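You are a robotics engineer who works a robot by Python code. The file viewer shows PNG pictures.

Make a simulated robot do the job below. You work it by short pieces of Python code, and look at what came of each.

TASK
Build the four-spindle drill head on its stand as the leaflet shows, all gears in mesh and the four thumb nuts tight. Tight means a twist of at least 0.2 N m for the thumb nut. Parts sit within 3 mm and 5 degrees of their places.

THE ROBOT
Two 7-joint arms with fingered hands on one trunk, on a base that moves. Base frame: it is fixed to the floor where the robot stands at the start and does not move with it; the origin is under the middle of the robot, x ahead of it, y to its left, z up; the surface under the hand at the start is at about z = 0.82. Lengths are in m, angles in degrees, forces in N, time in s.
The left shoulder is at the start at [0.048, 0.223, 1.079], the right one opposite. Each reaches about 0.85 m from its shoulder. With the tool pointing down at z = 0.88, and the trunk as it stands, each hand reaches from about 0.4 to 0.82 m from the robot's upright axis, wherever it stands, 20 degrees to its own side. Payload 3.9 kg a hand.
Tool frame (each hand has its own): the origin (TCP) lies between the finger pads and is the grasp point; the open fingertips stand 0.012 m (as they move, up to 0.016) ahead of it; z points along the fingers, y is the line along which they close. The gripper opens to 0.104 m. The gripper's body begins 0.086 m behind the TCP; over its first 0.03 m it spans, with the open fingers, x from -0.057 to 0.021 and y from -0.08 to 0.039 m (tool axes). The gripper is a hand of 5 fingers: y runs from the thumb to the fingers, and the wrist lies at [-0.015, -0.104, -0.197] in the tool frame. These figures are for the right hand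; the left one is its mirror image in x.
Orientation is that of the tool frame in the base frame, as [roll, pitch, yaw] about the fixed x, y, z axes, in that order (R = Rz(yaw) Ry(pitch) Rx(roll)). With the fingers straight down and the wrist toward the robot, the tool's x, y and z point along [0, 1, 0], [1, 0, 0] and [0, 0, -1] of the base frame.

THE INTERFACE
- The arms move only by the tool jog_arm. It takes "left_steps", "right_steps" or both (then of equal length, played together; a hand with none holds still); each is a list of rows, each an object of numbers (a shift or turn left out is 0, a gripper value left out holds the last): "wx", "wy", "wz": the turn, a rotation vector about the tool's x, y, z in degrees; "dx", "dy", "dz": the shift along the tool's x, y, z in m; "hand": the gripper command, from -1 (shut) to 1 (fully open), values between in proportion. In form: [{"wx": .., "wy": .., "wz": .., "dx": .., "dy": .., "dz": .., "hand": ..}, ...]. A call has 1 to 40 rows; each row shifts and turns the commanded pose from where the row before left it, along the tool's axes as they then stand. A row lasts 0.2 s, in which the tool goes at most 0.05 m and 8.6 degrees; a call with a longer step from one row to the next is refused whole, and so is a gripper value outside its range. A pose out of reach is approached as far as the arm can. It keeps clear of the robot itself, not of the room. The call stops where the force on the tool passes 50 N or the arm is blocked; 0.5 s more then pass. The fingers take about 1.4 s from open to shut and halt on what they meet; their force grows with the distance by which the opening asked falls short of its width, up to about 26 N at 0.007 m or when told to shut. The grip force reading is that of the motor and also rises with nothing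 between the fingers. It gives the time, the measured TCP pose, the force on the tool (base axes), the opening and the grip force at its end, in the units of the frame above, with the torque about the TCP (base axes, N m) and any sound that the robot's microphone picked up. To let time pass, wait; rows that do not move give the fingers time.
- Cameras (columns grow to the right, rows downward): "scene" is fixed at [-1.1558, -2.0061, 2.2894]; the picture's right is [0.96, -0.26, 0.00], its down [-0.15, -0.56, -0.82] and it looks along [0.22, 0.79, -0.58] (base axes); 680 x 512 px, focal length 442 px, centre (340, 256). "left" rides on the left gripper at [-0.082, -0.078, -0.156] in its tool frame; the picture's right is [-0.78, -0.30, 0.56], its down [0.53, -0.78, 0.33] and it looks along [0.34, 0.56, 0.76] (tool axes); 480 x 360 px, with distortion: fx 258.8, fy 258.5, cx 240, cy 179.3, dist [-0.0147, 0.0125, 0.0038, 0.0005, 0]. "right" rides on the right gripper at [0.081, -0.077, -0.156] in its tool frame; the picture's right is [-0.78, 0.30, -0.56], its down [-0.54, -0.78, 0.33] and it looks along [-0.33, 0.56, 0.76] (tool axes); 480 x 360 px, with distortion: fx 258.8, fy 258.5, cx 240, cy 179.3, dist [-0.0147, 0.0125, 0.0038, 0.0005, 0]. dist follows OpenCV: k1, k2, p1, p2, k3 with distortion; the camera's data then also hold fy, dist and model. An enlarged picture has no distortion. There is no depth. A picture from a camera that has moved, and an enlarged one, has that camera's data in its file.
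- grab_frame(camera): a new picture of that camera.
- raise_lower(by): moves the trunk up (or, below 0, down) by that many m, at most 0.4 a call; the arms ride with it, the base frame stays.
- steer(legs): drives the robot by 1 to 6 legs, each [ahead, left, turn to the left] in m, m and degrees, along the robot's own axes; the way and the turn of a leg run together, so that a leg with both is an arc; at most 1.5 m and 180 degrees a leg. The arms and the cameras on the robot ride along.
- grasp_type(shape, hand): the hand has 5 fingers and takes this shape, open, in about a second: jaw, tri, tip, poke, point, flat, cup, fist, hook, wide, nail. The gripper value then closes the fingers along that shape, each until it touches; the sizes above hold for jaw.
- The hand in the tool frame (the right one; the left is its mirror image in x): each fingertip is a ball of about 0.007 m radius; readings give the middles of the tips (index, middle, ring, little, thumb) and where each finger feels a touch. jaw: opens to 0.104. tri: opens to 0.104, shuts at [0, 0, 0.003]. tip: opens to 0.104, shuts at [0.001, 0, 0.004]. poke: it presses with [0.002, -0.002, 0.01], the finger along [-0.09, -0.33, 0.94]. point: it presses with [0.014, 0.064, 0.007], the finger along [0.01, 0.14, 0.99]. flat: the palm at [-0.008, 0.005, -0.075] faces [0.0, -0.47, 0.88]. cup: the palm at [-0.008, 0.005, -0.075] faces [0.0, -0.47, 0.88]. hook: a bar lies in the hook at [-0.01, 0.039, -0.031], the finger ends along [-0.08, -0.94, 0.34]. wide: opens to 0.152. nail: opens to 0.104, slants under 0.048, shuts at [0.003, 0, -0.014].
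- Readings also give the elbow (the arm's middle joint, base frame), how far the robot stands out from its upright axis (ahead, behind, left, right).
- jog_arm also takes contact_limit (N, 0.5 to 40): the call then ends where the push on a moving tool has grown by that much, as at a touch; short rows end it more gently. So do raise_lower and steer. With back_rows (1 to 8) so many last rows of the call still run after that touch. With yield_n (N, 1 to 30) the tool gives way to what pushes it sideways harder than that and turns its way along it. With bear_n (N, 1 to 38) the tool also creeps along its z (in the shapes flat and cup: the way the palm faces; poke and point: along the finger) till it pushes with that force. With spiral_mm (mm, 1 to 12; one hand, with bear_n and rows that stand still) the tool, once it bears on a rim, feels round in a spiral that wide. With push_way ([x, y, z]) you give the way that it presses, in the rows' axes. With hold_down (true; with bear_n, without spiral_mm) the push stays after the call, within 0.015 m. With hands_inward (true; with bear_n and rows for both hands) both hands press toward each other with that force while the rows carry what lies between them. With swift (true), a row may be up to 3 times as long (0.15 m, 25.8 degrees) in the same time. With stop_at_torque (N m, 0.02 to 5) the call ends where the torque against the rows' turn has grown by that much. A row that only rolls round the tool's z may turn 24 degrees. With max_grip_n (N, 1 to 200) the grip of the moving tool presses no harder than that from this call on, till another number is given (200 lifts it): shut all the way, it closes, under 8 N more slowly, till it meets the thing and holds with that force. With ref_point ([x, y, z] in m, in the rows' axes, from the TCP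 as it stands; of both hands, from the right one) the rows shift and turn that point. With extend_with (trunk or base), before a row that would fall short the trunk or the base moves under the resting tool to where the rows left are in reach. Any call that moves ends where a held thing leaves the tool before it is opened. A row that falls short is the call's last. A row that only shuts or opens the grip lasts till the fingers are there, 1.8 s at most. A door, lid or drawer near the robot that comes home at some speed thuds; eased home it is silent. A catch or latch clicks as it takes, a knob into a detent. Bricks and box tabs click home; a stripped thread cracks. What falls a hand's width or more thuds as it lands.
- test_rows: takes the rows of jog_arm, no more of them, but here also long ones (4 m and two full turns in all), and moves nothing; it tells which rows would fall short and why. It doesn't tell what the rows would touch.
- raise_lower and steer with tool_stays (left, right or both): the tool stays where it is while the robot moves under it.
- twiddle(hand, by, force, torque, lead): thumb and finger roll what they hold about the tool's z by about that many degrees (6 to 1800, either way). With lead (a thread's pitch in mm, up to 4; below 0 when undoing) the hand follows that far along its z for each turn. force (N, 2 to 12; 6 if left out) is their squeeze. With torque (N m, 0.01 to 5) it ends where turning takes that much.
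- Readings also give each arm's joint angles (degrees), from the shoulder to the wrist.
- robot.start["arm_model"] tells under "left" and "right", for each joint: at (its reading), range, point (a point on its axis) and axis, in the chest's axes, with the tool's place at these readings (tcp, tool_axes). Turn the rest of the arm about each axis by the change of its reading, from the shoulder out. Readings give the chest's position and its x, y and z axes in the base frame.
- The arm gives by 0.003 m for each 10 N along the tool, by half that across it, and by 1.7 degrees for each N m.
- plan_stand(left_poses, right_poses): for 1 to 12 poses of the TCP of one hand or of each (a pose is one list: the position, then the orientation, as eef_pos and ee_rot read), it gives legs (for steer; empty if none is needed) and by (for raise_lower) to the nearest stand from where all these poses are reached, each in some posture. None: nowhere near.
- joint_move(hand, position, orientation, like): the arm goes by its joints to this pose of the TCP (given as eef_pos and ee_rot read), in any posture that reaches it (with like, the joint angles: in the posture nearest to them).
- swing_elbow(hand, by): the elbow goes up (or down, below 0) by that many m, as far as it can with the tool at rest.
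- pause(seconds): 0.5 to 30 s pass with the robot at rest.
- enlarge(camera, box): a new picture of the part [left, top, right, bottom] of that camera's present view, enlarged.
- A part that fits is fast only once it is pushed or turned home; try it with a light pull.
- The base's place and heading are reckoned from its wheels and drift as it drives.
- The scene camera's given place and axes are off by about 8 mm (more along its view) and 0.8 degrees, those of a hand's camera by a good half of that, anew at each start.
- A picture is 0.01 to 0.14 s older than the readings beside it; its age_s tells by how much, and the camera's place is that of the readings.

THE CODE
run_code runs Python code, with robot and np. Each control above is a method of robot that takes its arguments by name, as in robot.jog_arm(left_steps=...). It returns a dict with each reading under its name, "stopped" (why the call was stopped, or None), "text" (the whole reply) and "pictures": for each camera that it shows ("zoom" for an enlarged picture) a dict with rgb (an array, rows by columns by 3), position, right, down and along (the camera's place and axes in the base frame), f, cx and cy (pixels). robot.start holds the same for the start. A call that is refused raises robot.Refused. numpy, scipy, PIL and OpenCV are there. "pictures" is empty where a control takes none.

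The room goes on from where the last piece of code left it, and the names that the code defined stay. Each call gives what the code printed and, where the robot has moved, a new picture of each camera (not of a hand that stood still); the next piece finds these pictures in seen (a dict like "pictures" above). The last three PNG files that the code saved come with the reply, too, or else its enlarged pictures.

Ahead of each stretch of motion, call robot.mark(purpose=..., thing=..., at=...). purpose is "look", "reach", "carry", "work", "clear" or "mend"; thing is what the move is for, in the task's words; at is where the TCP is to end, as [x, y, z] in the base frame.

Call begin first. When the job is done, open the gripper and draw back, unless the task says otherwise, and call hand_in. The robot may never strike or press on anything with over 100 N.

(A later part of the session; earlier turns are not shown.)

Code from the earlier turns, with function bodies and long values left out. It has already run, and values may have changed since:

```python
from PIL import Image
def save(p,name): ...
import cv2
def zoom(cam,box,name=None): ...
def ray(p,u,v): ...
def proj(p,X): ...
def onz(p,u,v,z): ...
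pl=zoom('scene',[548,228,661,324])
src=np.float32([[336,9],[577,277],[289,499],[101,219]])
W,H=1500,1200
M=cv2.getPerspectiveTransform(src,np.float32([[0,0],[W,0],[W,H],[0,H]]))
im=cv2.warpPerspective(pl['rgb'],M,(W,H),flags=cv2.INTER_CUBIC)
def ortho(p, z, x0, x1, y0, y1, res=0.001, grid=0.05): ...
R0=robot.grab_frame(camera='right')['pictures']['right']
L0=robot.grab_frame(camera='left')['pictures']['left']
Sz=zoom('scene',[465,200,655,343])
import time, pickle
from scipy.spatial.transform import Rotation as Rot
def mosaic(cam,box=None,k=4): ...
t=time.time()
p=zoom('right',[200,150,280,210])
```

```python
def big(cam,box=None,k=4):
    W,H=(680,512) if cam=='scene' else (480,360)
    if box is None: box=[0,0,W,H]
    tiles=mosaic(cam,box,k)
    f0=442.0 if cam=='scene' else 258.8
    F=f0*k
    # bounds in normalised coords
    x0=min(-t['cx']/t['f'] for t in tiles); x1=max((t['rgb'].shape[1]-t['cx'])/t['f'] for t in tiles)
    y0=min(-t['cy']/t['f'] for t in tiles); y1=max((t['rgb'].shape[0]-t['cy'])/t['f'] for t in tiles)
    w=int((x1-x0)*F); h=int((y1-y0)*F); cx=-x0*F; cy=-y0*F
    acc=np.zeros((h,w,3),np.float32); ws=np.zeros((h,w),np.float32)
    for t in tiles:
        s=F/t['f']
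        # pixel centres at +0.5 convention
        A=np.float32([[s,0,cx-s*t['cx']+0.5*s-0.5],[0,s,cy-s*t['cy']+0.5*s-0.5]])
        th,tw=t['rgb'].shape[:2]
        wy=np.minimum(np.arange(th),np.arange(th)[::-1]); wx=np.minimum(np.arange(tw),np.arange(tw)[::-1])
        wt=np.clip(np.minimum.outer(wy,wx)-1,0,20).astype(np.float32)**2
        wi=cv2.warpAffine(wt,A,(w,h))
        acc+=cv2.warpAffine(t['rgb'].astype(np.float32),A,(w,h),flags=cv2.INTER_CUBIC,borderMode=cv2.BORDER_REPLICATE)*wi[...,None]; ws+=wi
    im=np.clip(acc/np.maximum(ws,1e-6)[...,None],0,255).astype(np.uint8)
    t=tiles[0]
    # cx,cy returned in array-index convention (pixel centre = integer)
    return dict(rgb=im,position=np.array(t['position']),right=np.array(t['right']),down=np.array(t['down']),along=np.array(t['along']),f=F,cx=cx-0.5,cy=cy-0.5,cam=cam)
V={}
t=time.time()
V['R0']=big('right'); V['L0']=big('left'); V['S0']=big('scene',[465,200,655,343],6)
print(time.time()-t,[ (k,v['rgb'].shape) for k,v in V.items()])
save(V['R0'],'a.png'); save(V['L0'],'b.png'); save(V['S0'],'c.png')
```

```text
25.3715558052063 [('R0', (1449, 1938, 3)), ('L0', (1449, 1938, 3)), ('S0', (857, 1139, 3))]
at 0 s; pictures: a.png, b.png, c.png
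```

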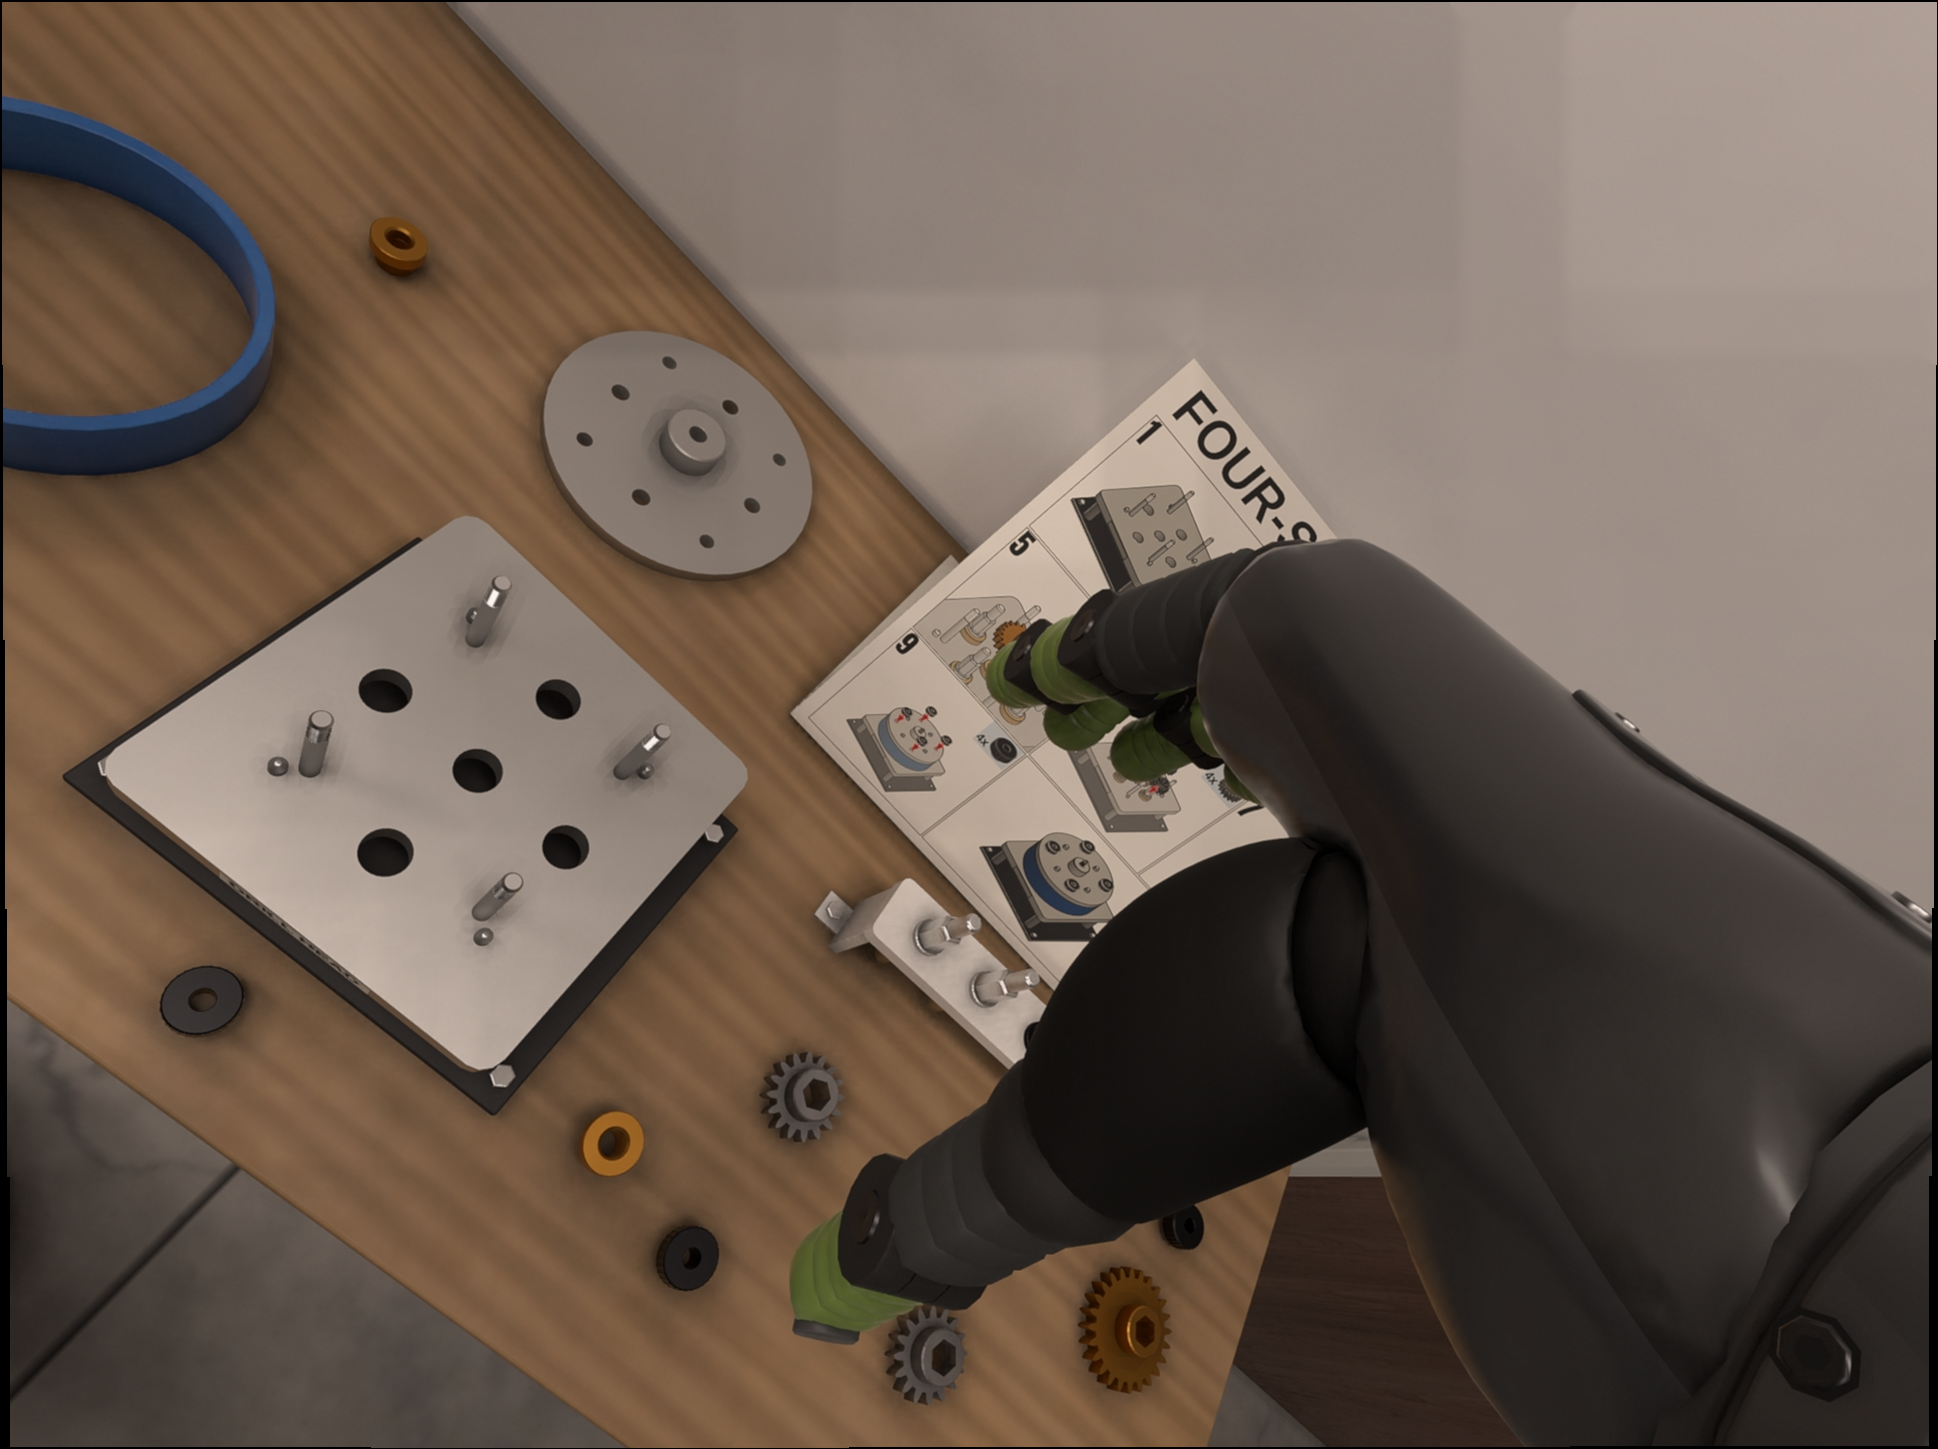

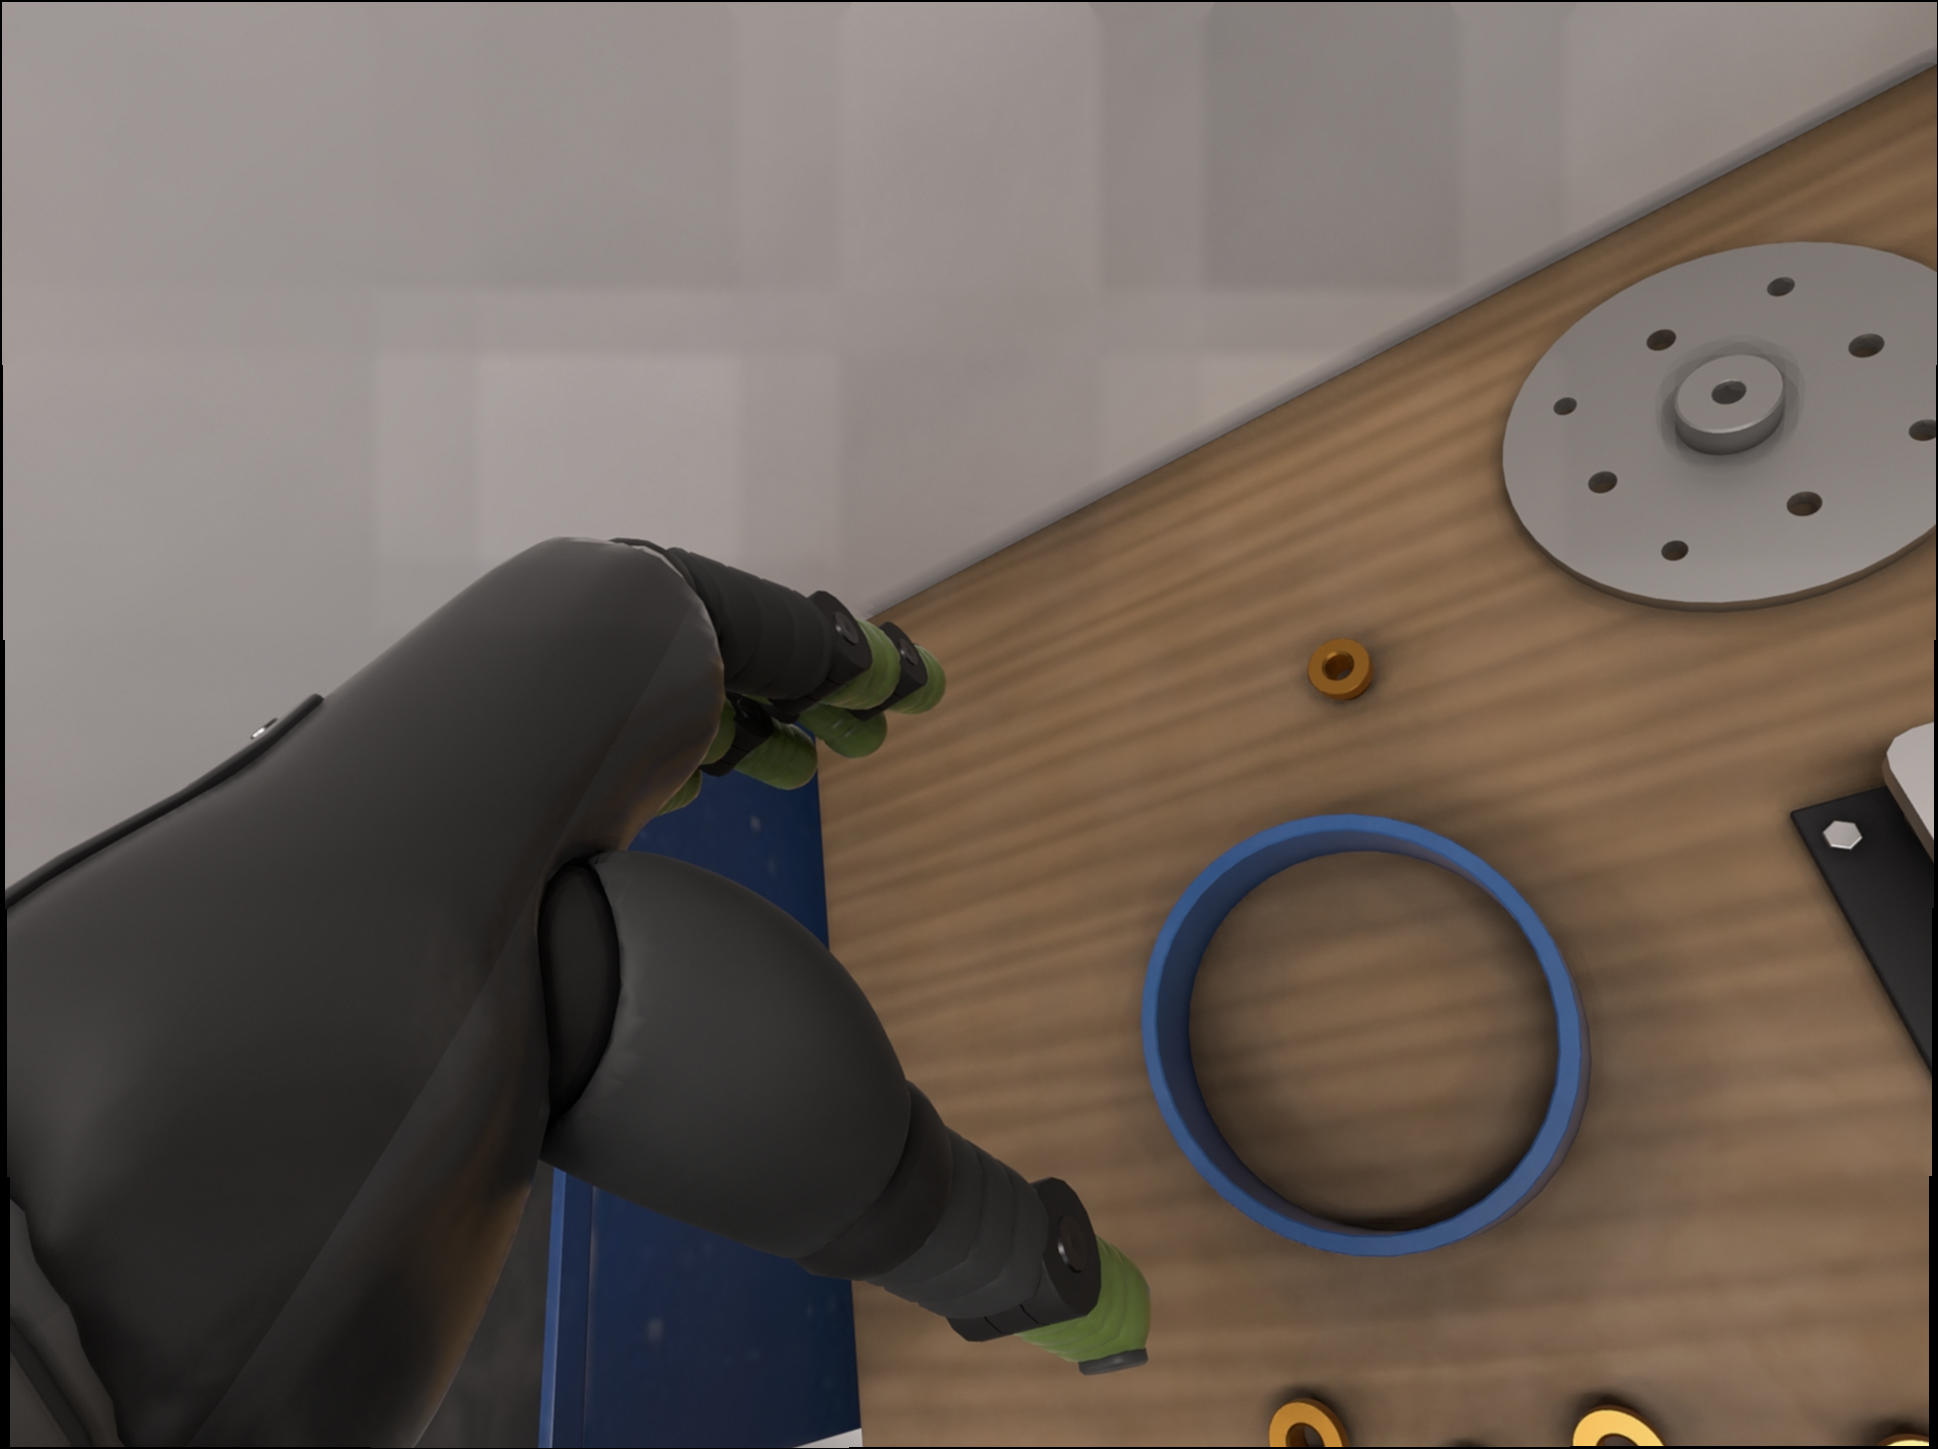

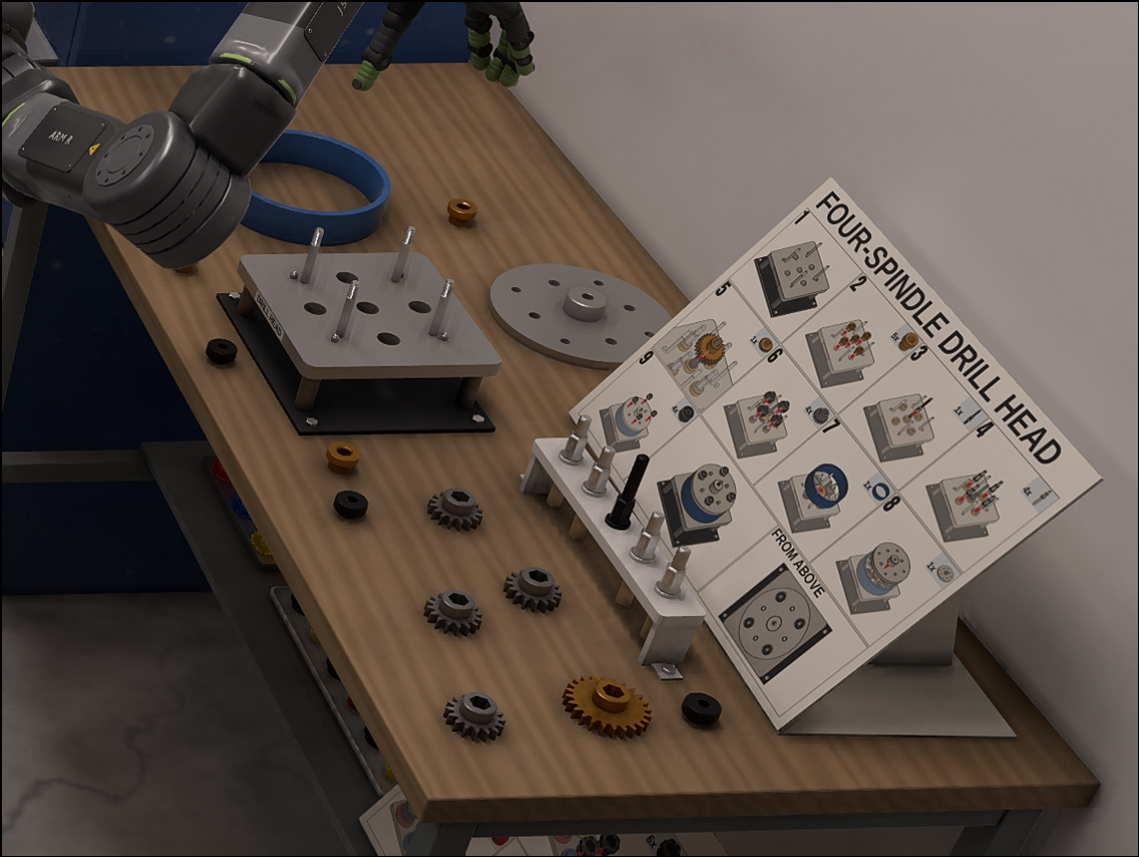

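```python
from scipy.optimize import least_squares
np.set_printoptions(precision=4,suppress=True,linewidth=160)
def tri(obs):
    A=np.zeros((3,3)); b=np.zeros(3)
    for p,(u,v) in obs:
        o,d=ray(p,u,v); M=np.eye(3)-np.outer(d,d); A+=M; b+=M@o
    X=np.linalg.solve(A,b)
    e=[np.linalg.norm(np.cross(X-ray(p,*uv)[0],ray(p,*uv)[1])) for p,uv in obs]
    return X,np.array(e)
P0={'hC':dict(R0=(478,770),S0=(367,308)),'hF':dict(R0=(558,699),S0=(419,306)),'hL':dict(R0=(385,690),S0=(347,277)),'hN':dict(R0=(385,852),S0=(315,308)),'hR':dict(R0=(565,847),S0=(388,339)),
'sFL':dict(R0=(501,583),S0=(411,229)),'sNL':dict(R0=(321,719),S0=(319,230)),'sNR':dict(R0=(513,881),S0=(354,283)),'sFR':dict(R0=(662,732),S0=(449,282)),
'bNR':dict(R0=(502,1076),S0=(311,421)),'bFR':dict(R0=(714,833),S0=(478,419)),
'cFL':dict(R0=(669,362),L0=(1565,406),S0=(583,274)),'cF':dict(R0=(730,407),L0=(1661,340),S0=(623,283)),'cFR':dict(R0=(779,459),L0=(1780,286)),'cR':dict(R0=(752,505),L0=(1866,345)),
'cNR':dict(R0=(706,541),L0=(1922,430)),'cN':dict(R0=(641,497),L0=(1804,503)),'cNL':dict(R0=(584,439),L0=(1674,550),S0=(516,289)),'cL':dict(R0=(620,392),L0=(1602,482),S0=(553,283)),'cC':dict(R0=(698,434),L0=(1728,392),S0=(587,296)),
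'bush1':dict(R0=(399,238),L0=(1338,665),S0=(462,206)),'bush0':dict(R0=(613,1143),S0=(343,451)),'nut0':dict(R0=(203,999),S0=(222,347)),'nut1':dict(R0=(691,1258),S0=(351,499)),'nut2':dict(R0=(1188,1226),S0=(702,704)),
'g0':dict(R0=(816,1096),S0=(458,496)),'g1':dict(R0=(942,1358),S0=(457,600)),'G':dict(R0=(1143,1331),S0=(612,690)),'sp0':dict(R0=(973,923),S0=(585,418)),'sp1':dict(R0=(1031,979),S0=(608,450)),'rb':dict(R0=(833,911))}
del P0['cFL']['S0'],P0['cF']['S0'],P0['rb']
P0['cF']['S0']=(629,308); P0['cFL']['S0']=(601,283)
P0['cN']['S0']=(534,316); P0['cNR']['S0']=(565,341); P0['cR']['S0']=(611,341)
names=list(P0)
def adj(p,x):
    R=Rot.from_rotvec(x[3:6]).as_matrix(); q=dict(p)
    q['position']=p['position']+x[:3]
    for k in('right','down','along'): q[k]=R@p[k]
    return q
X0=np.array([tri([(V[c],uv) for c,uv in P0[n].items()])[0] for n in names])
def res(x):
    cams={'R0':adj(V['R0'],x[0:6]),'L0':adj(V['L0'],x[6:12]),'S0':adj(V['S0'],x[12:18])}
    X=x[18:].reshape(-1,3); r=[]
    for i,n in enumerate(names):
        for c,uv in P0[n].items(): r+=list((proj(cams[c],X[i])[0]-uv)/0.8)
    r+=list(x[0:3]/0.003)+list(x[3:6]/0.005)+list(x[6:9]/0.003)+list(x[9:12]/0.005)+list(x[12:15]/0.008)+list(x[15:18]/0.01)
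    for grp in(['hC','hF','hL','hN','hR'],['cFL','cF','cFR','cR','cNR','cN','cNL','cL'],['bush0','bush1'],['nut0','nut1','nut2'],['g0','g1'],['sFL','sNL','sNR','sFR']):
        z=np.array([X[names.index(n),2] for n in grp]); r+=list((z-z.mean())/0.0003)
    return np.array(r)
s=least_squares(res,np.r_[np.zeros(18),X0.ravel()],loss='soft_l1',x_scale=0.001)
print(s.x[:18].reshape(3,6),s.cost)
XX=dict(zip(names,s.x[18:].reshape(-1,3)))
cams0={'R0':adj(V['R0'],s.x[0:6]),'L0':adj(V['L0'],s.x[6:12]),'S0':adj(V['S0'],s.x[12:18])}
for n in names: print(n,XX[n],[np.round(proj(cams0[c],XX[n])[0]-uv,1) for c,uv in P0[n].items()])
```

```text
[[-0.0007  0.0013  0.001  -0.0052  0.0023  0.0015]
 [ 0.0004 -0.0009 -0.0007  0.0016 -0.0004 -0.0055]
 [ 0.002  -0.0027 -0.0015 -0.0088 -0.0125  0.001 ]] 11.667677165857008
hC [ 0.4068 -0.3245  0.886 ] [array([0.1, 0.1]), array([ 0. , -0.5])]
hF [ 0.4553 -0.3352  0.8861] [array([-0.1, -0.1]), array([-0.1,  0.6])]
hL [ 0.4175 -0.2756  0.886 ] [array([ 0.1, -0.2]), array([-0.6,  0.3])]
hN [ 0.3579 -0.3134  0.886 ] [array([ 0.2, -0.1]), array([-0.6,  0.2])]
hR [ 0.3956 -0.373   0.886 ] [array([0.3, 0. ]), array([-0.4, -0.5])]
sFL [ 0.4593 -0.2908  0.9442] [array([ 0.2, -0. ]), array([-0.4, -0.2])]
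sNL [ 0.3736 -0.2718  0.9442] [array([ 0., -0.]), array([-0.2,  0.1])]
sNR [ 0.3545 -0.3577  0.9442] [array([-0.3,  0.1]), array([1.1, 0.1])]
sFR [ 0.4397 -0.3768  0.9442] [array([-0.1,  0.1]), array([ 0.2, -0.1])]
bNR [ 0.3084 -0.4067  0.8317] [array([-0.,  0.]), array([0.1, 0. ])]
bFR [ 0.4607 -0.441   0.8311] [array([-0.,  0.]), array([ 0., -0.])]
cFL [ 0.7166 -0.2779  0.8317] [array([0.2, 0.1]), array([-0.2, -0.3]), array([-2.4, -0. ])]
cF [ 0.7172 -0.3222  0.8317] [array([-0.2, -0.2]), array([0.2, 0. ]), array([ 0.2, -0.2])]
cFR [ 0.7067 -0.3653  0.8318] [array([0.3, 0. ]), array([-0. ,  0.2])]
cR [ 0.6619 -0.3663  0.8318] [array([0.1, 0.2]), array([-0.1,  0. ]), array([-0. ,  0.3])]
cNR [ 0.6191 -0.3548  0.8317] [array([ 0.1, -0.5]), array([0.2, 0. ]), array([-0.2, -0.1])]
cN [ 0.6178 -0.3111  0.8318] [array([0. , 0.3]), array([-0.1,  0.1]), array([ 0.3, -0.4])]
cNL [ 0.6288 -0.2678  0.8318] [array([ 0.1, -0. ]), array([-0.1, -0. ]), array([-0.4,  0.5])]
cL [ 0.6732 -0.2668  0.8318] [array([-0.1, -0. ]), array([0.1, 0.1]), array([ 0.6, -0.2])]
cC [ 0.6673 -0.3164  0.85  ] [array([-0.4, -0.2]), array([ 0.1, -0.1]), array([0.3, 0.1])]
bush1 [ 0.6609 -0.1346  0.8415] [array([-0.4,  0.2]), array([ 0. , -0.2]), array([ 0.4, -0.2])]
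bush0 [ 0.3009 -0.4637  0.8415] [array([-0.1,  0. ]), array([0.2, 0. ])]
nut0 [ 0.288  -0.2892  0.8372] [array([0. , 0.1]), array([ 0.1, -0.5])]
nut1 [ 0.2712 -0.5221  0.8374] [array([-0.3, -0. ]), array([0.3, 0.6])]
nut2 [ 0.3921 -0.819   0.8373] [array([-0. ,  0.1]), array([ 0.1, -0.2])]
g0 [ 0.3591 -0.5482  0.8437] [array([-0.5,  0. ]), array([0.5, 0.7])]
g1 [ 0.2732 -0.6661  0.8435] [array([0.2, 0.1]), array([-0. , -0.7])]
G [ 0.3252 -0.7929  0.8439] [array([ 0.3, -0.2]), array([-0.4,  0.1])]
sp0 [ 0.4504 -0.5609  0.9225] [array([ 0.1, -0.1]), array([-0.1,  0.1])]
sp1 [ 0.4406 -0.6039  0.9221] [array([-0.1,  0. ]), array([ 0.1, -0. ])]
at 0 s; pictures: none, as the robot has not moved
```

```python
def crop(p,c,w,h=None,s=1):
    h=h or w
    A=np.float32([[s,0,-s*(c[0]-w/2)],[0,s,-s*(c[1]-h/2)]])
    q=dict(p); q['rgb']=cv2.warpAffine(p['rgb'],A,(int(w*s),int(h*s)),flags=cv2.INTER_CUBIC)
    q['f']=p['f']*s; q['cx']=s*(p['cx']-(c[0]-w/2)); q['cy']=s*(p['cy']-(c[1]-h/2)); return q
def gam(im,g=0.6): return (255*(im/255.)**g).astype(np.uint8)
a=np.hstack([crop(V['S0'],(343,458),75,s=4)['rgb'],crop(V['S0'],(351,505),75,s=4)['rgb'],crop(V['S0'],(455,508),75,s=4)['rgb'],crop(V['S0'],(608,705),100,s=3)['rgb']])
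b=np.hstack([crop(V['R0'],(399,246),100,s=3)['rgb'],crop(V['R0'],(688,1258),100,s=3)['rgb'],crop(V['R0'],(803,1096),100,s=3)['rgb'],crop(V['R0'],(1125,1330),150,s=2)['rgb']])
Image.fromarray(gam(np.vstack([a,b]))).save('a.png')
Image.fromarray(gam(crop(V['S0'],(610,540),220,280,s=3)['rgb'])).save('b.png')
def ee(psi): # psi: heading of tool y in the base frame
    return [180,0,90+psi]
for nm,L,Rr in [('Lstand',[[0.407,-0.325,0.90]+ee(-50),[0.358,-0.313,0.90]+ee(-50),[0.4175,-0.2756,0.90]+ee(-50)],None),
   ('Lbush',[[0.39,0.037,0.84]+ee(-30),[0.36,-0.067,0.84]+ee(-30),[0.345,-0.14,0.84]+ee(-30)],None),
   ('Rall',None,[[0.30,-0.464,0.84]+ee(-13),[0.66,-0.135,0.84]+ee(10),[0.392,-0.819,0.835]+ee(-50),[0.288,-0.289,0.835]+ee(-13),[0.407,-0.325,0.90]+ee(-13),[0.407,-0.325,1.02]+ee(-13),[0.2,-0.78,0.84]+ee(-50)]),
   ('Rleft',None,[[0.39,0.037,0.84]+ee(40),[0.36,-0.067,0.84]+ee(40),[0.345,-0.14,0.84]+ee(40)])]:
    kw={}
    if L: kw['left_poses']=L
    if Rr: kw['right_poses']=Rr
    print(nm,robot.plan_stand(**kw)['text'])
```

```text
Lstand legs: [[0.0, -0.075, 0.0]]
by: 0.0
Lbush legs: []
by: 0.0
Rall legs: [[0.0, -0.15, 0.0]]
by: 0.1
Rleft legs: []
by: 0.1
at 0 s; pictures: scene, a.png, b.png
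```

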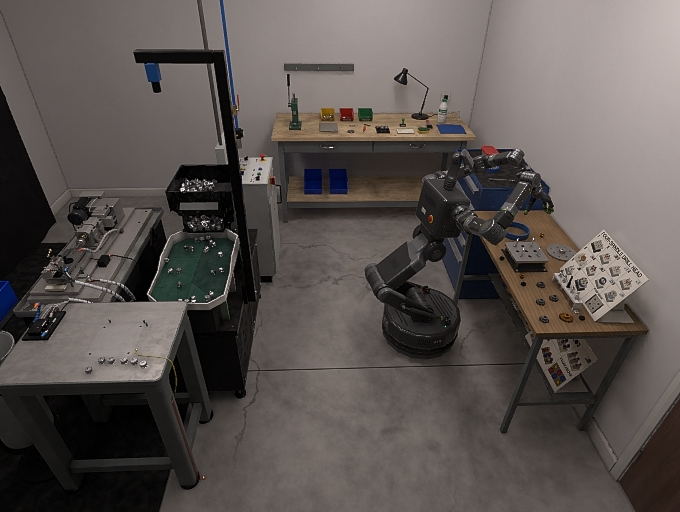

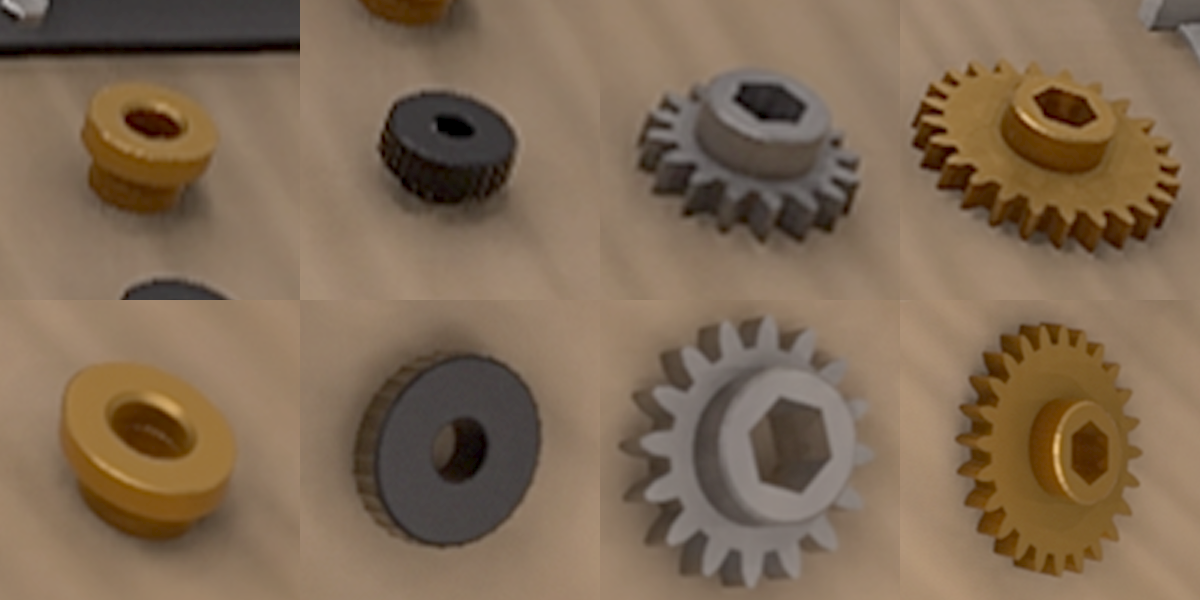

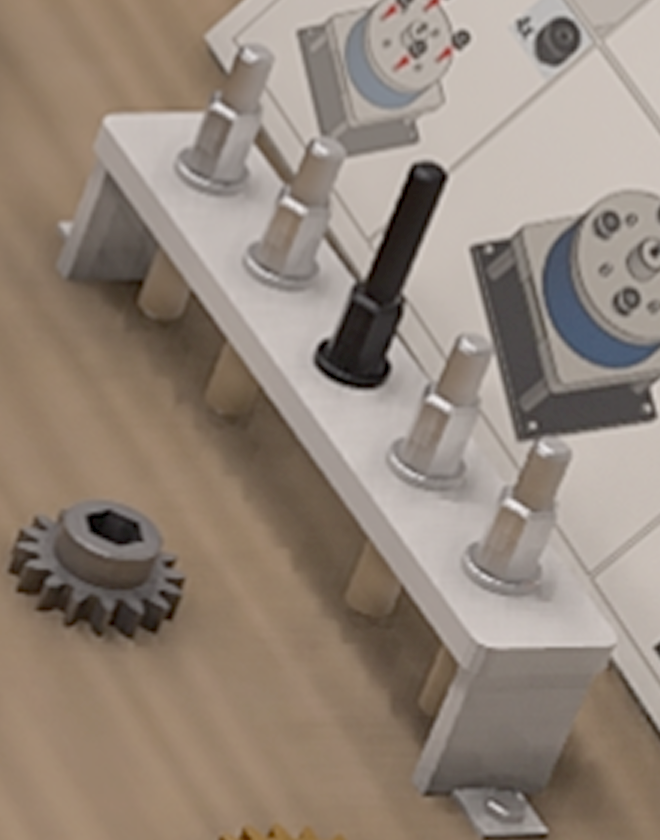

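```python
AM=robot.start['arm_model']
def rotv(a,th):
    K=np.array([[0,-a[2],a[1]],[a[2],0,-a[0]],[-a[1],a[0],0]]); return np.eye(3)+np.sin(th)*K+(1-np.cos(th))*K@K
class Arm:
    def __init__(s,h):
        m=AM[h]; s.q0=np.array(m['at']); s.rng=np.array(m['range']); s.p=np.array(m['point']); s.a=np.array(m['axis']); s.a/=np.linalg.norm(s.a,axis=1)[:,None]
        s.t=np.array(m['tcp']); s.R=Rot.from_matrix(np.array(m['tool_axes']).T).as_matrix()
    def fk(s,q,full=False):
        R=np.eye(3); t=np.zeros(3); P=[];A=[]
        for i in range(7):
            P.append(R@s.p[i]+t); A.append(R@s.a[i])
            Ri=rotv(s.a[i],np.radians(q[i]-s.q0[i])); t=t+R@(s.p[i]-Ri@s.p[i]); R=R@Ri
        if full: return R@s.t+t,R@s.R,np.array(P),np.array(A)
        return R@s.t+t,R@s.R
    def ik(s,t,R,q,it=80,null=0.3):
        q=np.array(q,float); mid=s.rng.mean(1); half=(s.rng[:,1]-s.rng[:,0])/2
        for k in range(it):
            tt,RR,P,A=s.fk(q,True)
            e=np.r_[t-tt,0.3*Rot.from_matrix(R@RR.T).as_rotvec()]
            J=np.vstack([np.cross(A,tt-P).T,0.3*A.T])
            Ji=J.T@np.linalg.inv(J@J.T+1e-4*np.eye(6))
            dq=Ji@e
            if k<it-10:
                u=(q-mid)/half; dq+=(np.eye(7)-Ji@J)@(-null*u**5)
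            m=np.abs(dq).max()
            if m>0.3: dq*=0.3/m
            q=np.clip(q+np.degrees(dq),s.rng[:,0],s.rng[:,1])
        return q,np.linalg.norm(e),np.minimum(q-s.rng[:,0],s.rng[:,1]-q).min()
ARM={h:Arm(h) for h in('left','right')}
Cp=np.array(robot.start['chest position']); CR=np.array(robot.start['chest axes']).T
for h in ARM:
    t,R=ARM[h].fk(robot.start[h+'_joint angles']); print(Cp+CR@t,robot.start[h+'_eef_pos'])
def Rpsi(psi): return Rot.from_euler('xyz',[180,0,90+psi],degrees=True).as_matrix()
def Rz(a): return Rot.from_euler('z',a,degrees=True).as_matrix()
TH=-12.6
def nl(n,l,z): return Rz(TH)@np.array([n,l,z])
def reach(h,pos,psi,base,dz,q=None):
    # base=(n,l,heading)
    B=nl(base[0],base[1],0); Rb=Rz(base[2]); c=B+Rb@(Cp+[0,0,dz]); R=Rb@CR
    return ARM[h].ik(R.T@(np.array(pos)-c),R.T@Rpsi(psi),ARM[h].q0 if q is None else q)
jobs=[('left','bA',nl(.3726,.121,.84)),('left','bC',nl(.367,-.061,.84)),('left','b1',nl(.674,.013,.84)),('left','st',nl(.468,-.228,.90)),('left','stH',nl(.468,-.228,1.0)),
('right','b0',nl(.395,-.387,.84)),('right','n0',nl(.344,-.219,.835)),('right','n2',nl(.561,-.714,.835)),('right','g3',nl(.375,-.715,.84)),('right','sp',nl(.562,-.625,1.0)),('right','cov',nl(.72,-.163,.845)),('right','st',nl(.468,-.228,.90)),('right','stH',nl(.468,-.228,1.03)),('right','ring',nl(.52,-.025,.85))]
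for base,dz in[((-0.03,-0.22,TH),0.0),((-0.03,-0.22,TH),0.1)]:
    print(base,dz)
    for h,nm,pos in jobs:
        out=[]
        for dpsi in(-90,-60,-30,0,30,60,90):
            q,e,m=reach(h,pos,TH+dpsi,base,dz); out.append('%4d'%m if e<0.002 else '   x')
        print(h[0],nm.ljust(4),' '.join(out))
```

```text
[ 0.4983 -0.0631  1.1382] [0.4997, -0.0645, 1.1365]
[ 0.3108 -0.4109  1.2018] [0.3122, -0.4121, 1.1992]
(-0.03, -0.22, -12.6) 0.0
l bA     34   31   19   10    7   10    5
l bC     28   16    7    3    8   14    x
l b1      x   16   51   50   38   26    x
l st     42   43   36   31   22   16    8
l stH    35   43   39   30   21   13    2
r b0      x    x    0    8   12   17    9
r n0      x    x    x    x    x    x    x
r n2      4   12   17   51   43    x    x
r g3      9   23   24   31   42   34   19
r sp      x    8   17   22   20    7    x
r cov     x    x    x    x    x    x    x
r st      x    x    x    x    x    x    x
r stH     x    x    x    x    x    x    x
r ring    x    x    x    x    x    x    x
(-0.03, -0.22, -12.6) 0.1
l bA     42   37   25   16   14   14    7
l bC     33   22   13   10   11    6    x
l b1      x    x   43   51   45   32    x
l st     46   44   37   29   20   14   10
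l stH    42   43   36   31   22   16    8
r b0      x    x    x    0   19   28   40
r n0      x    x    x    x    x    x    x
r n2      x    x   51   60   47    x    x
r g3     17   29   29   37   49   38   25
r sp      0    8   16   21   13    1    x
r cov     x    x    x    x    x    x    x
r st      x    x    x    x    x    x    x
r stH     x    x    x    x    x    x    x
r ring    x    x    x    x    x    x    x
at 0 s; pictures: none, as the robot has not moved
```

```python
rng=np.random.default_rng(0)
def fam(h,pos,psi,base,dz,n=25):
    out=[]
    for k in range(n):
        q0=rng.uniform(ARM[h].rng[:,0],ARM[h].rng[:,1])*0.8
        q,e,m=reach(h,pos,psi,base,dz,q0)
        if e<0.002 and not any(np.abs(q-o[0]).max()<25 for o in out): out.append((q,m))
    return out
for h,pos,psi in[('right',nl(.468,-.228,.90),TH+20),('left',nl(.468,-.228,.90),TH-20),('right',nl(.344,-.219,.835),TH+20)]:
    print(h)
    for q,m in fam(h,pos,psi,(-0.03,-0.22,TH),0.05):
        print(np.round(q),round(m),ARM[h].fk(q,True)[2][3])
for h in ARM:
    print(h,ARM[h].fk(np.zeros(7),True))
```

```text
right
[ 102.   26. -101.  110. -125.   66. -106.] 34 [ 0.3357 -0.3474  0.0621]
[ 83.  26. -79. 110.  47. -80.  62.] 34 [ 0.3399 -0.3479 -0.0324]
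left
[ 88.  24. -85. 108.  49. -77.  66.] 36 [ 0.3457  0.3427 -0.0067]
[ 104.   23. -103.  108. -125.   65. -104.] 36 [0.34   0.338  0.0679]
right
[  38.   14.  -55.  129.   11. -104.   44.] 11 [ 0.2469 -0.2868 -0.2443]
[ 81.  25. -95. 129.  33. -87.  86.] 15 [ 0.3394 -0.3431 -0.0501]
[  95.   22. -109.  129. -142.   78.  -82.] 15 [ 0.3485 -0.3279  0.0242]
left (array([ 0.0042,  0.2087, -0.8503]), array([[ 0.0003,  0.799 , -0.6013],
       [ 1.    , -0.0015, -0.0015],
       [-0.0021, -0.6013, -0.799 ]]), array([[ 0.0392,  0.156 ,  0.0002],
       [ 0.0391,  0.2255, -0.    ],
       [ 0.0392,  0.2252, -0.0982],
       [ 0.0594,  0.2248, -0.3276],
       [ 0.0394,  0.2246, -0.4243],
       [ 0.0395,  0.2241, -0.63  ],
       [ 0.0395,  0.224 , -0.6849]]), array([[-0.0003, -1.    ,  0.0022],
       [ 1.    , -0.0003,  0.0008],
       [-0.0007,  0.0022,  1.    ],
       [-0.0003, -1.    ,  0.0021],
       [-0.0006,  0.0021,  1.    ],
       [-0.0003, -1.    ,  0.0021],
       [-0.0006,  0.0021,  1.    ]]))
right (array([ 0.0044, -0.2075, -0.8494]), array([[ 0.0004,  0.7991, -0.6012],
       [ 1.    , -0.0016, -0.0015],
       [-0.0022, -0.6012, -0.7991]]), array([[ 0.0392, -0.1511,  0.0009],
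       [ 0.0391, -0.2206,  0.0011],
       [ 0.0392, -0.2208, -0.0972],
       [ 0.0594, -0.2213, -0.3265],
       [ 0.0394, -0.2216, -0.4233],
       [ 0.0395, -0.222 , -0.6289],
       [ 0.0395, -0.2221, -0.6839]]), array([[-0.0003, -1.    ,  0.0022],
       [-1.    ,  0.0003, -0.0007],
       [ 0.0007, -0.0022, -1.    ],
       [-0.0003, -1.    ,  0.0022],
       [ 0.0008, -0.0022, -1.    ],
       [-0.0004, -1.    ,  0.0022],
       [ 0.0008, -0.0022, -1.    ]]))
at 0 s; pictures: none, as the robot has not moved
```

```python
QS=np.array([83,26,-79,110,47,-80,62.])
for base,dz in[((-0.03,-0.24,TH),0.06),((-0.06,-0.24,TH),0.0),((-0.06,-0.24,TH),0.06),((-0.09,-0.24,TH),0.03)]:
    print(base,dz)
    for h,nm,pos in jobs:
        out=[]
        for dpsi in(-90,-60,-30,0,30,60,90):
            q,e,m=reach(h,pos,TH+dpsi,base,dz,QS); out.append('%4d'%m if e<0.002 else '   x')
        print(h[0],nm.ljust(4),' '.join(out))
```

```text
(-0.03, -0.24, -12.6) 0.06
l bA     40   37   25   15   12   15    6
l bC     31   19   10    6    9    8    x
l b1      x    x   46   54   42   30    x
l st     45   42   34   30   21   16   11
l stH    39   42   35   31   22   16    8
r b0      x   11   14   12   15   24   36
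r n0      x    3   13   18   17   21   31
r n2     22   34   53   66   53   24    x
r g3     13   24   23   30   42   37   28
r sp     10   19   32   44   43   29    9
r cov     x    x    x    x    x    x    x
r st      9   15   21   30   37   43   45
r stH     4   14   22   30   38   45   38
r ring    x    x    x    0    9   11    2
(-0.06, -0.24, -12.6) 0.0
l bA     32   40   27   18   14   13    6
l bC     35   23   13    9   12   13    2
l b1      x    x   33   49   42   21    x
l st     39   49   40   32   23   15    7
l stH    33   42   40   31   21   12    1
r b0      5   15   18   15   19   28   41
r n0      x   11   19   22   19   24   35
r n2     20   32   48   58   47    x    x
r g3      9   25   26   33   45   43   21
r sp      8   18   30   39   37   22    x
r cov     x    x    x    x    x    x    x
r st      5   14   22   32   43   48   40
r stH     x   10   20   30   39   41   32
r ring    x    x    x    x    7    8    x
(-0.06, -0.24, -12.6) 0.06
l bA     36   42   30   20   17   16    8
l bC     38   26   16   12   15   10    0
l b1      x    x   27   45   42    5    x
l st     43   49   41   32   22   15    9
l stH    37   46   41   32   22   15    5
r b0      2   12   17   18   21   31   43
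r n0      x    9   14   21   22   27   37
r n2     24   36   53   64   45    x    x
r g3     14   30   29   35   47   45   25
r sp     11   21   34   45   43   27    x
r cov     x    x    x    x    x    x    x
r st      7   14   22   32   43   48   43
r stH     1   13   22   31   41   45   36
r ring    x    x    x    x    6    7    x
(-0.09, -0.24, -12.6) 0.03
l bA     31   47   34   24   21   16    9
l bC     43   30   20   16   18   13    5
l b1      x    x    x   28   23    x    x
l st     39   49   46   34   23   15    6
l stH    33   44   42   32   22   13    1
r b0      9   14   20   23   26   36   43
r n0      0   15   17   25   26   31   43
r n2     25   36   52   56   32    x    x
r g3     13   28   32   39   51   41   21
r sp     11   22   33   43   39   16    x
r cov     x    x    x    x    x    x    x
r st      3   14   23   33   45   45   39
r stH     x   10   21   32   41   42   32
r ring    x    x    x    x    2    x    x
at 0 s; pictures: none, as the robot has not moved
```

```python
robot.mark(purpose='reach',thing='bushes',at=[0.301,-0.464,0.842])
r=robot.grasp_type(shape='tri',hand='right'); 
r=robot.grasp_type(shape='tip',hand='left'); print(r['text'])
ST=r
p=zoom('scene',[480,140,593,225],'a.png')
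```

```text
clock: 1.8
left_eef_pos: [0.4997, -0.0645, 1.1366]
left_ee_rot: [-180.0, -0.1, 90.0]
left_force: [0.2, -0.6, 0.0]
left_moment: [-0.01, 0.03, 0.0]
left_opening: 0.1033
left_gripper_force: 0.0
left_shape: tip
left_fingertips: [[0.0002, 0.0584, 0.003], [0.0087, -0.0042, -0.0419], [0.0249, -0.0078, -0.0511], [0.0363, -0.0089, -0.0558], [0.0, -0.0589, 0.0016]]
left_joint angles: [115.1, 1.6, -63.6, 79.9, 64.8, -110.3, 69.2]
left_elbow: [0.3578, 0.2104, 1.1868]
right_eef_pos: [0.3121, -0.4122, 1.199]
right_ee_rot: [-179.9, -0.2, 89.9]
right_force: [-1.0, -0.3, 0.2]
right_moment: [0.0, -0.02, 0.0]
right_opening: 0.102
right_gripper_force: 0.0
right_shape: tri
right_fingertips: [[0.0091, 0.0573, 0.0027], [-0.0081, 0.059, 0.0039], [-0.0249, -0.0068, -0.0554], [-0.0376, -0.0092, -0.0621], [0.0002, -0.0594, 0.0021]]
right_joint angles: [37.5, 112.3, 19.6, 106.3, 114.7, -94.5, 22.5]
right_elbow: [0.0007, -0.5244, 1.2005]
trunk travel left (down, up): [-0.2, 0.191]
robot x, y, heading: [-0.0032, -0.0013, -0.1]
stands out: [0.567, 0.415, 0.285, 0.601]
chest position: [0.0083, -0.0034, 1.0838]
chest axes: [[0.9913, 0.0003, -0.1319], [0.0, 1.0, 0.0022], [0.1319, -0.0022, 0.9913]]
at 2 s; pictures: scene, a.png
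```

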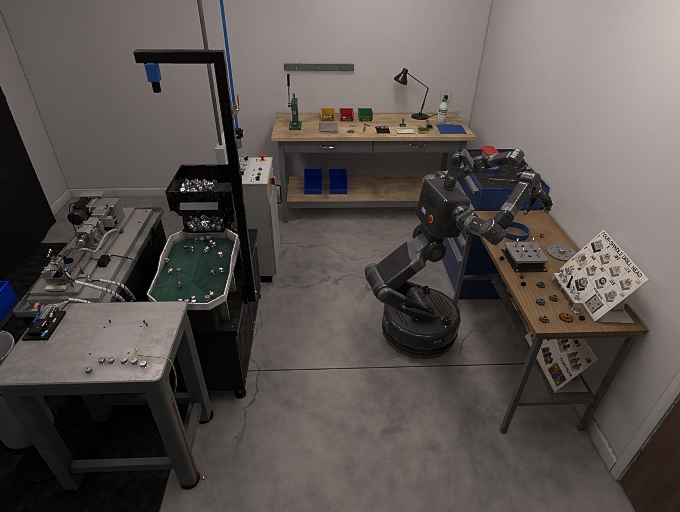

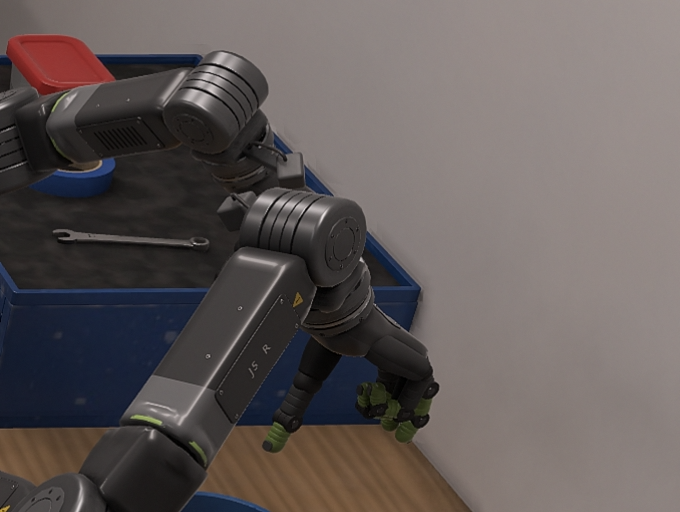

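```python
V['R1']=big('right'); 
Image.fromarray(gam(cv2.resize(V['R1']['rgb'][400:,600:],None,fx=0.6,fy=0.6,interpolation=cv2.INTER_AREA))).save('a.png')
def ringposes(c,az,z):
    # right hand on the side az+180, left hand on the side az
    u=np.array([np.cos(np.radians(az)),np.sin(np.radians(az)),0])
    return nl(c[0],c[1],z)-0.084*Rz(TH)@u, nl(c[0],c[1],z)+0.084*Rz(TH)@u
for base,dz in[((0.0,-0.20,TH),0.06),((-0.015,-0.18,TH),0.05),((-0.015,-0.15,TH-10),0.05),((-0.015,-0.2,TH+8),0.05)]:
    print(base,dz)
    J=[j for j in jobs if j[1] not in('ring','stH')]+[('left','cov',nl(.72,-.163,.845)),('left','n0',nl(.344,-.219,.835))]
    for h,nm,pos in J:
        out=[]
        for dpsi in(-90,-60,-30,0,30,60,90):
            q,e,m=reach(h,pos,TH+dpsi,base,dz,QS); out.append('%4d'%m if e<0.002 else '   x')
        print(h[0],nm.ljust(4),' '.join(out))
    for az in(67.5,112.5):
        for c,z in(((.52,.06),.852),((.468,-.228),.915)):
            pr,plf=ringposes(c,az,z)
            a=reach('right',pr,TH+az,base,dz,QS); b=reach('left',plf,TH+az-180,base,dz,QS)
            print('ring',az,c,'R',round(a[2]) if a[1]<.002 else 'x','L',round(b[2]) if b[1]<.002 else 'x')
```

```text
(0.0, -0.2, -12.6) 0.06
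l bA     37   26   15    6    4    9    4
l bC     24   13    4    2    7    6    x
l b1      x   39   56   52   37   25   11
l st     47   38   32   28   20   15    7
r b0      x    8    9    6   10   19   31
r n0      x    x   11   11    8   12   22
r n2     23   37   57   68   52   24    x
r g3     17   23   25   33   41   30   27
r sp      9   19   33   45   43   28    9
r cov     x    x    x    9   12    x    x
r st      6   17   20   27   27   34   46
l cov     x    x   28   26   13    x    x
l n0     25   16   12   16   12    x    x
ring 67.5 (0.52, 0.06) R 23 L 15
ring 67.5 (0.468, -0.228) R 27 L 32
ring 112.5 (0.52, 0.06) R x L 47
ring 112.5 (0.468, -0.228) R 30 L 28
(-0.015, -0.18, -12.6) 0.05
l bA     37   26   15    7    5    8    6
l bC     26   15    7    5   11    7    x
l b1      x   32   52   52   37   25    x
l st     42   43   37   29   20   13    7
r b0      x    9   10    7   12   23   34
r n0      x    0   12   10    8   13   23
r n2     24   39   57   66   46    x    x
r g3     19   28   29   38   39   32   21
r sp     10   20   34   44   40   24    x
r cov     x    x    x    5    x    x    x
r st      9   17   21   28   28   36   44
l cov     x    x   18   18    x    x    x
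l n0     29   20   16   18   14    1    x
ring 67.5 (0.52, 0.06) R 25 L 15
ring 67.5 (0.468, -0.228) R 30 L 31
ring 112.5 (0.52, 0.06) R x L 46
ring 112.5 (0.468, -0.228) R 28 L 33
(-0.015, -0.15, -22.6) 0.05
l bA     28   17    6    x    x    4    1
l bC     18    8    1    0    7    x    x
l b1     16   49   59   49   33   21   13
l st     48   36   32   26   19   15    5
r b0      8   12   17   15   21   32   41
r n0      x    8   14   13   13   20   31
r n2     30   42   57   47    x    x    x
r g3     20   39   40   49   54   31   14
r sp     15   25   38   45   37    x    x
r cov     x    x    x    x    x    x    x
r st     12   17   23   33   35   45   41
l cov     x   13   37   34   22    x    x
l n0     24   15   13   16   13    x    x
ring 67.5 (0.52, 0.06) R 17 L 21
ring 67.5 (0.468, -0.228) R 40 L 35
ring 112.5 (0.52, 0.06) R x L 44
ring 112.5 (0.468, -0.228) R 23 L 25
(-0.015, -0.2, -4.6) 0.05
l bA     38   34   22   13   12   12    8
l bC     33   21   12   10   14   13    x
l b1      x    x   38   40   33   18    x
l st     34   38   36   28   18    8    0
r b0      x    6    5    2    6   16   27
r n0      x    x   11    7    4    8   18
r n2     22   38   57   64   56   29    x
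r g3     24   21   23   31   36   30   30
r sp      6   16   31   45   43   27    8
r cov     x    x    x   25   29    x    x
r st      3   16   18   23   23   30   42
l cov     x    x    x    x    x    x    x
l n0     34   24   19   20   14    7    x
ring 67.5 (0.52, 0.06) R 33 L x
ring 67.5 (0.468, -0.228) R 23 L 28
ring 112.5 (0.52, 0.06) R 9 L 41
ring 112.5 (0.468, -0.228) R 31 L 39
at 2 s; pictures: a.png
```

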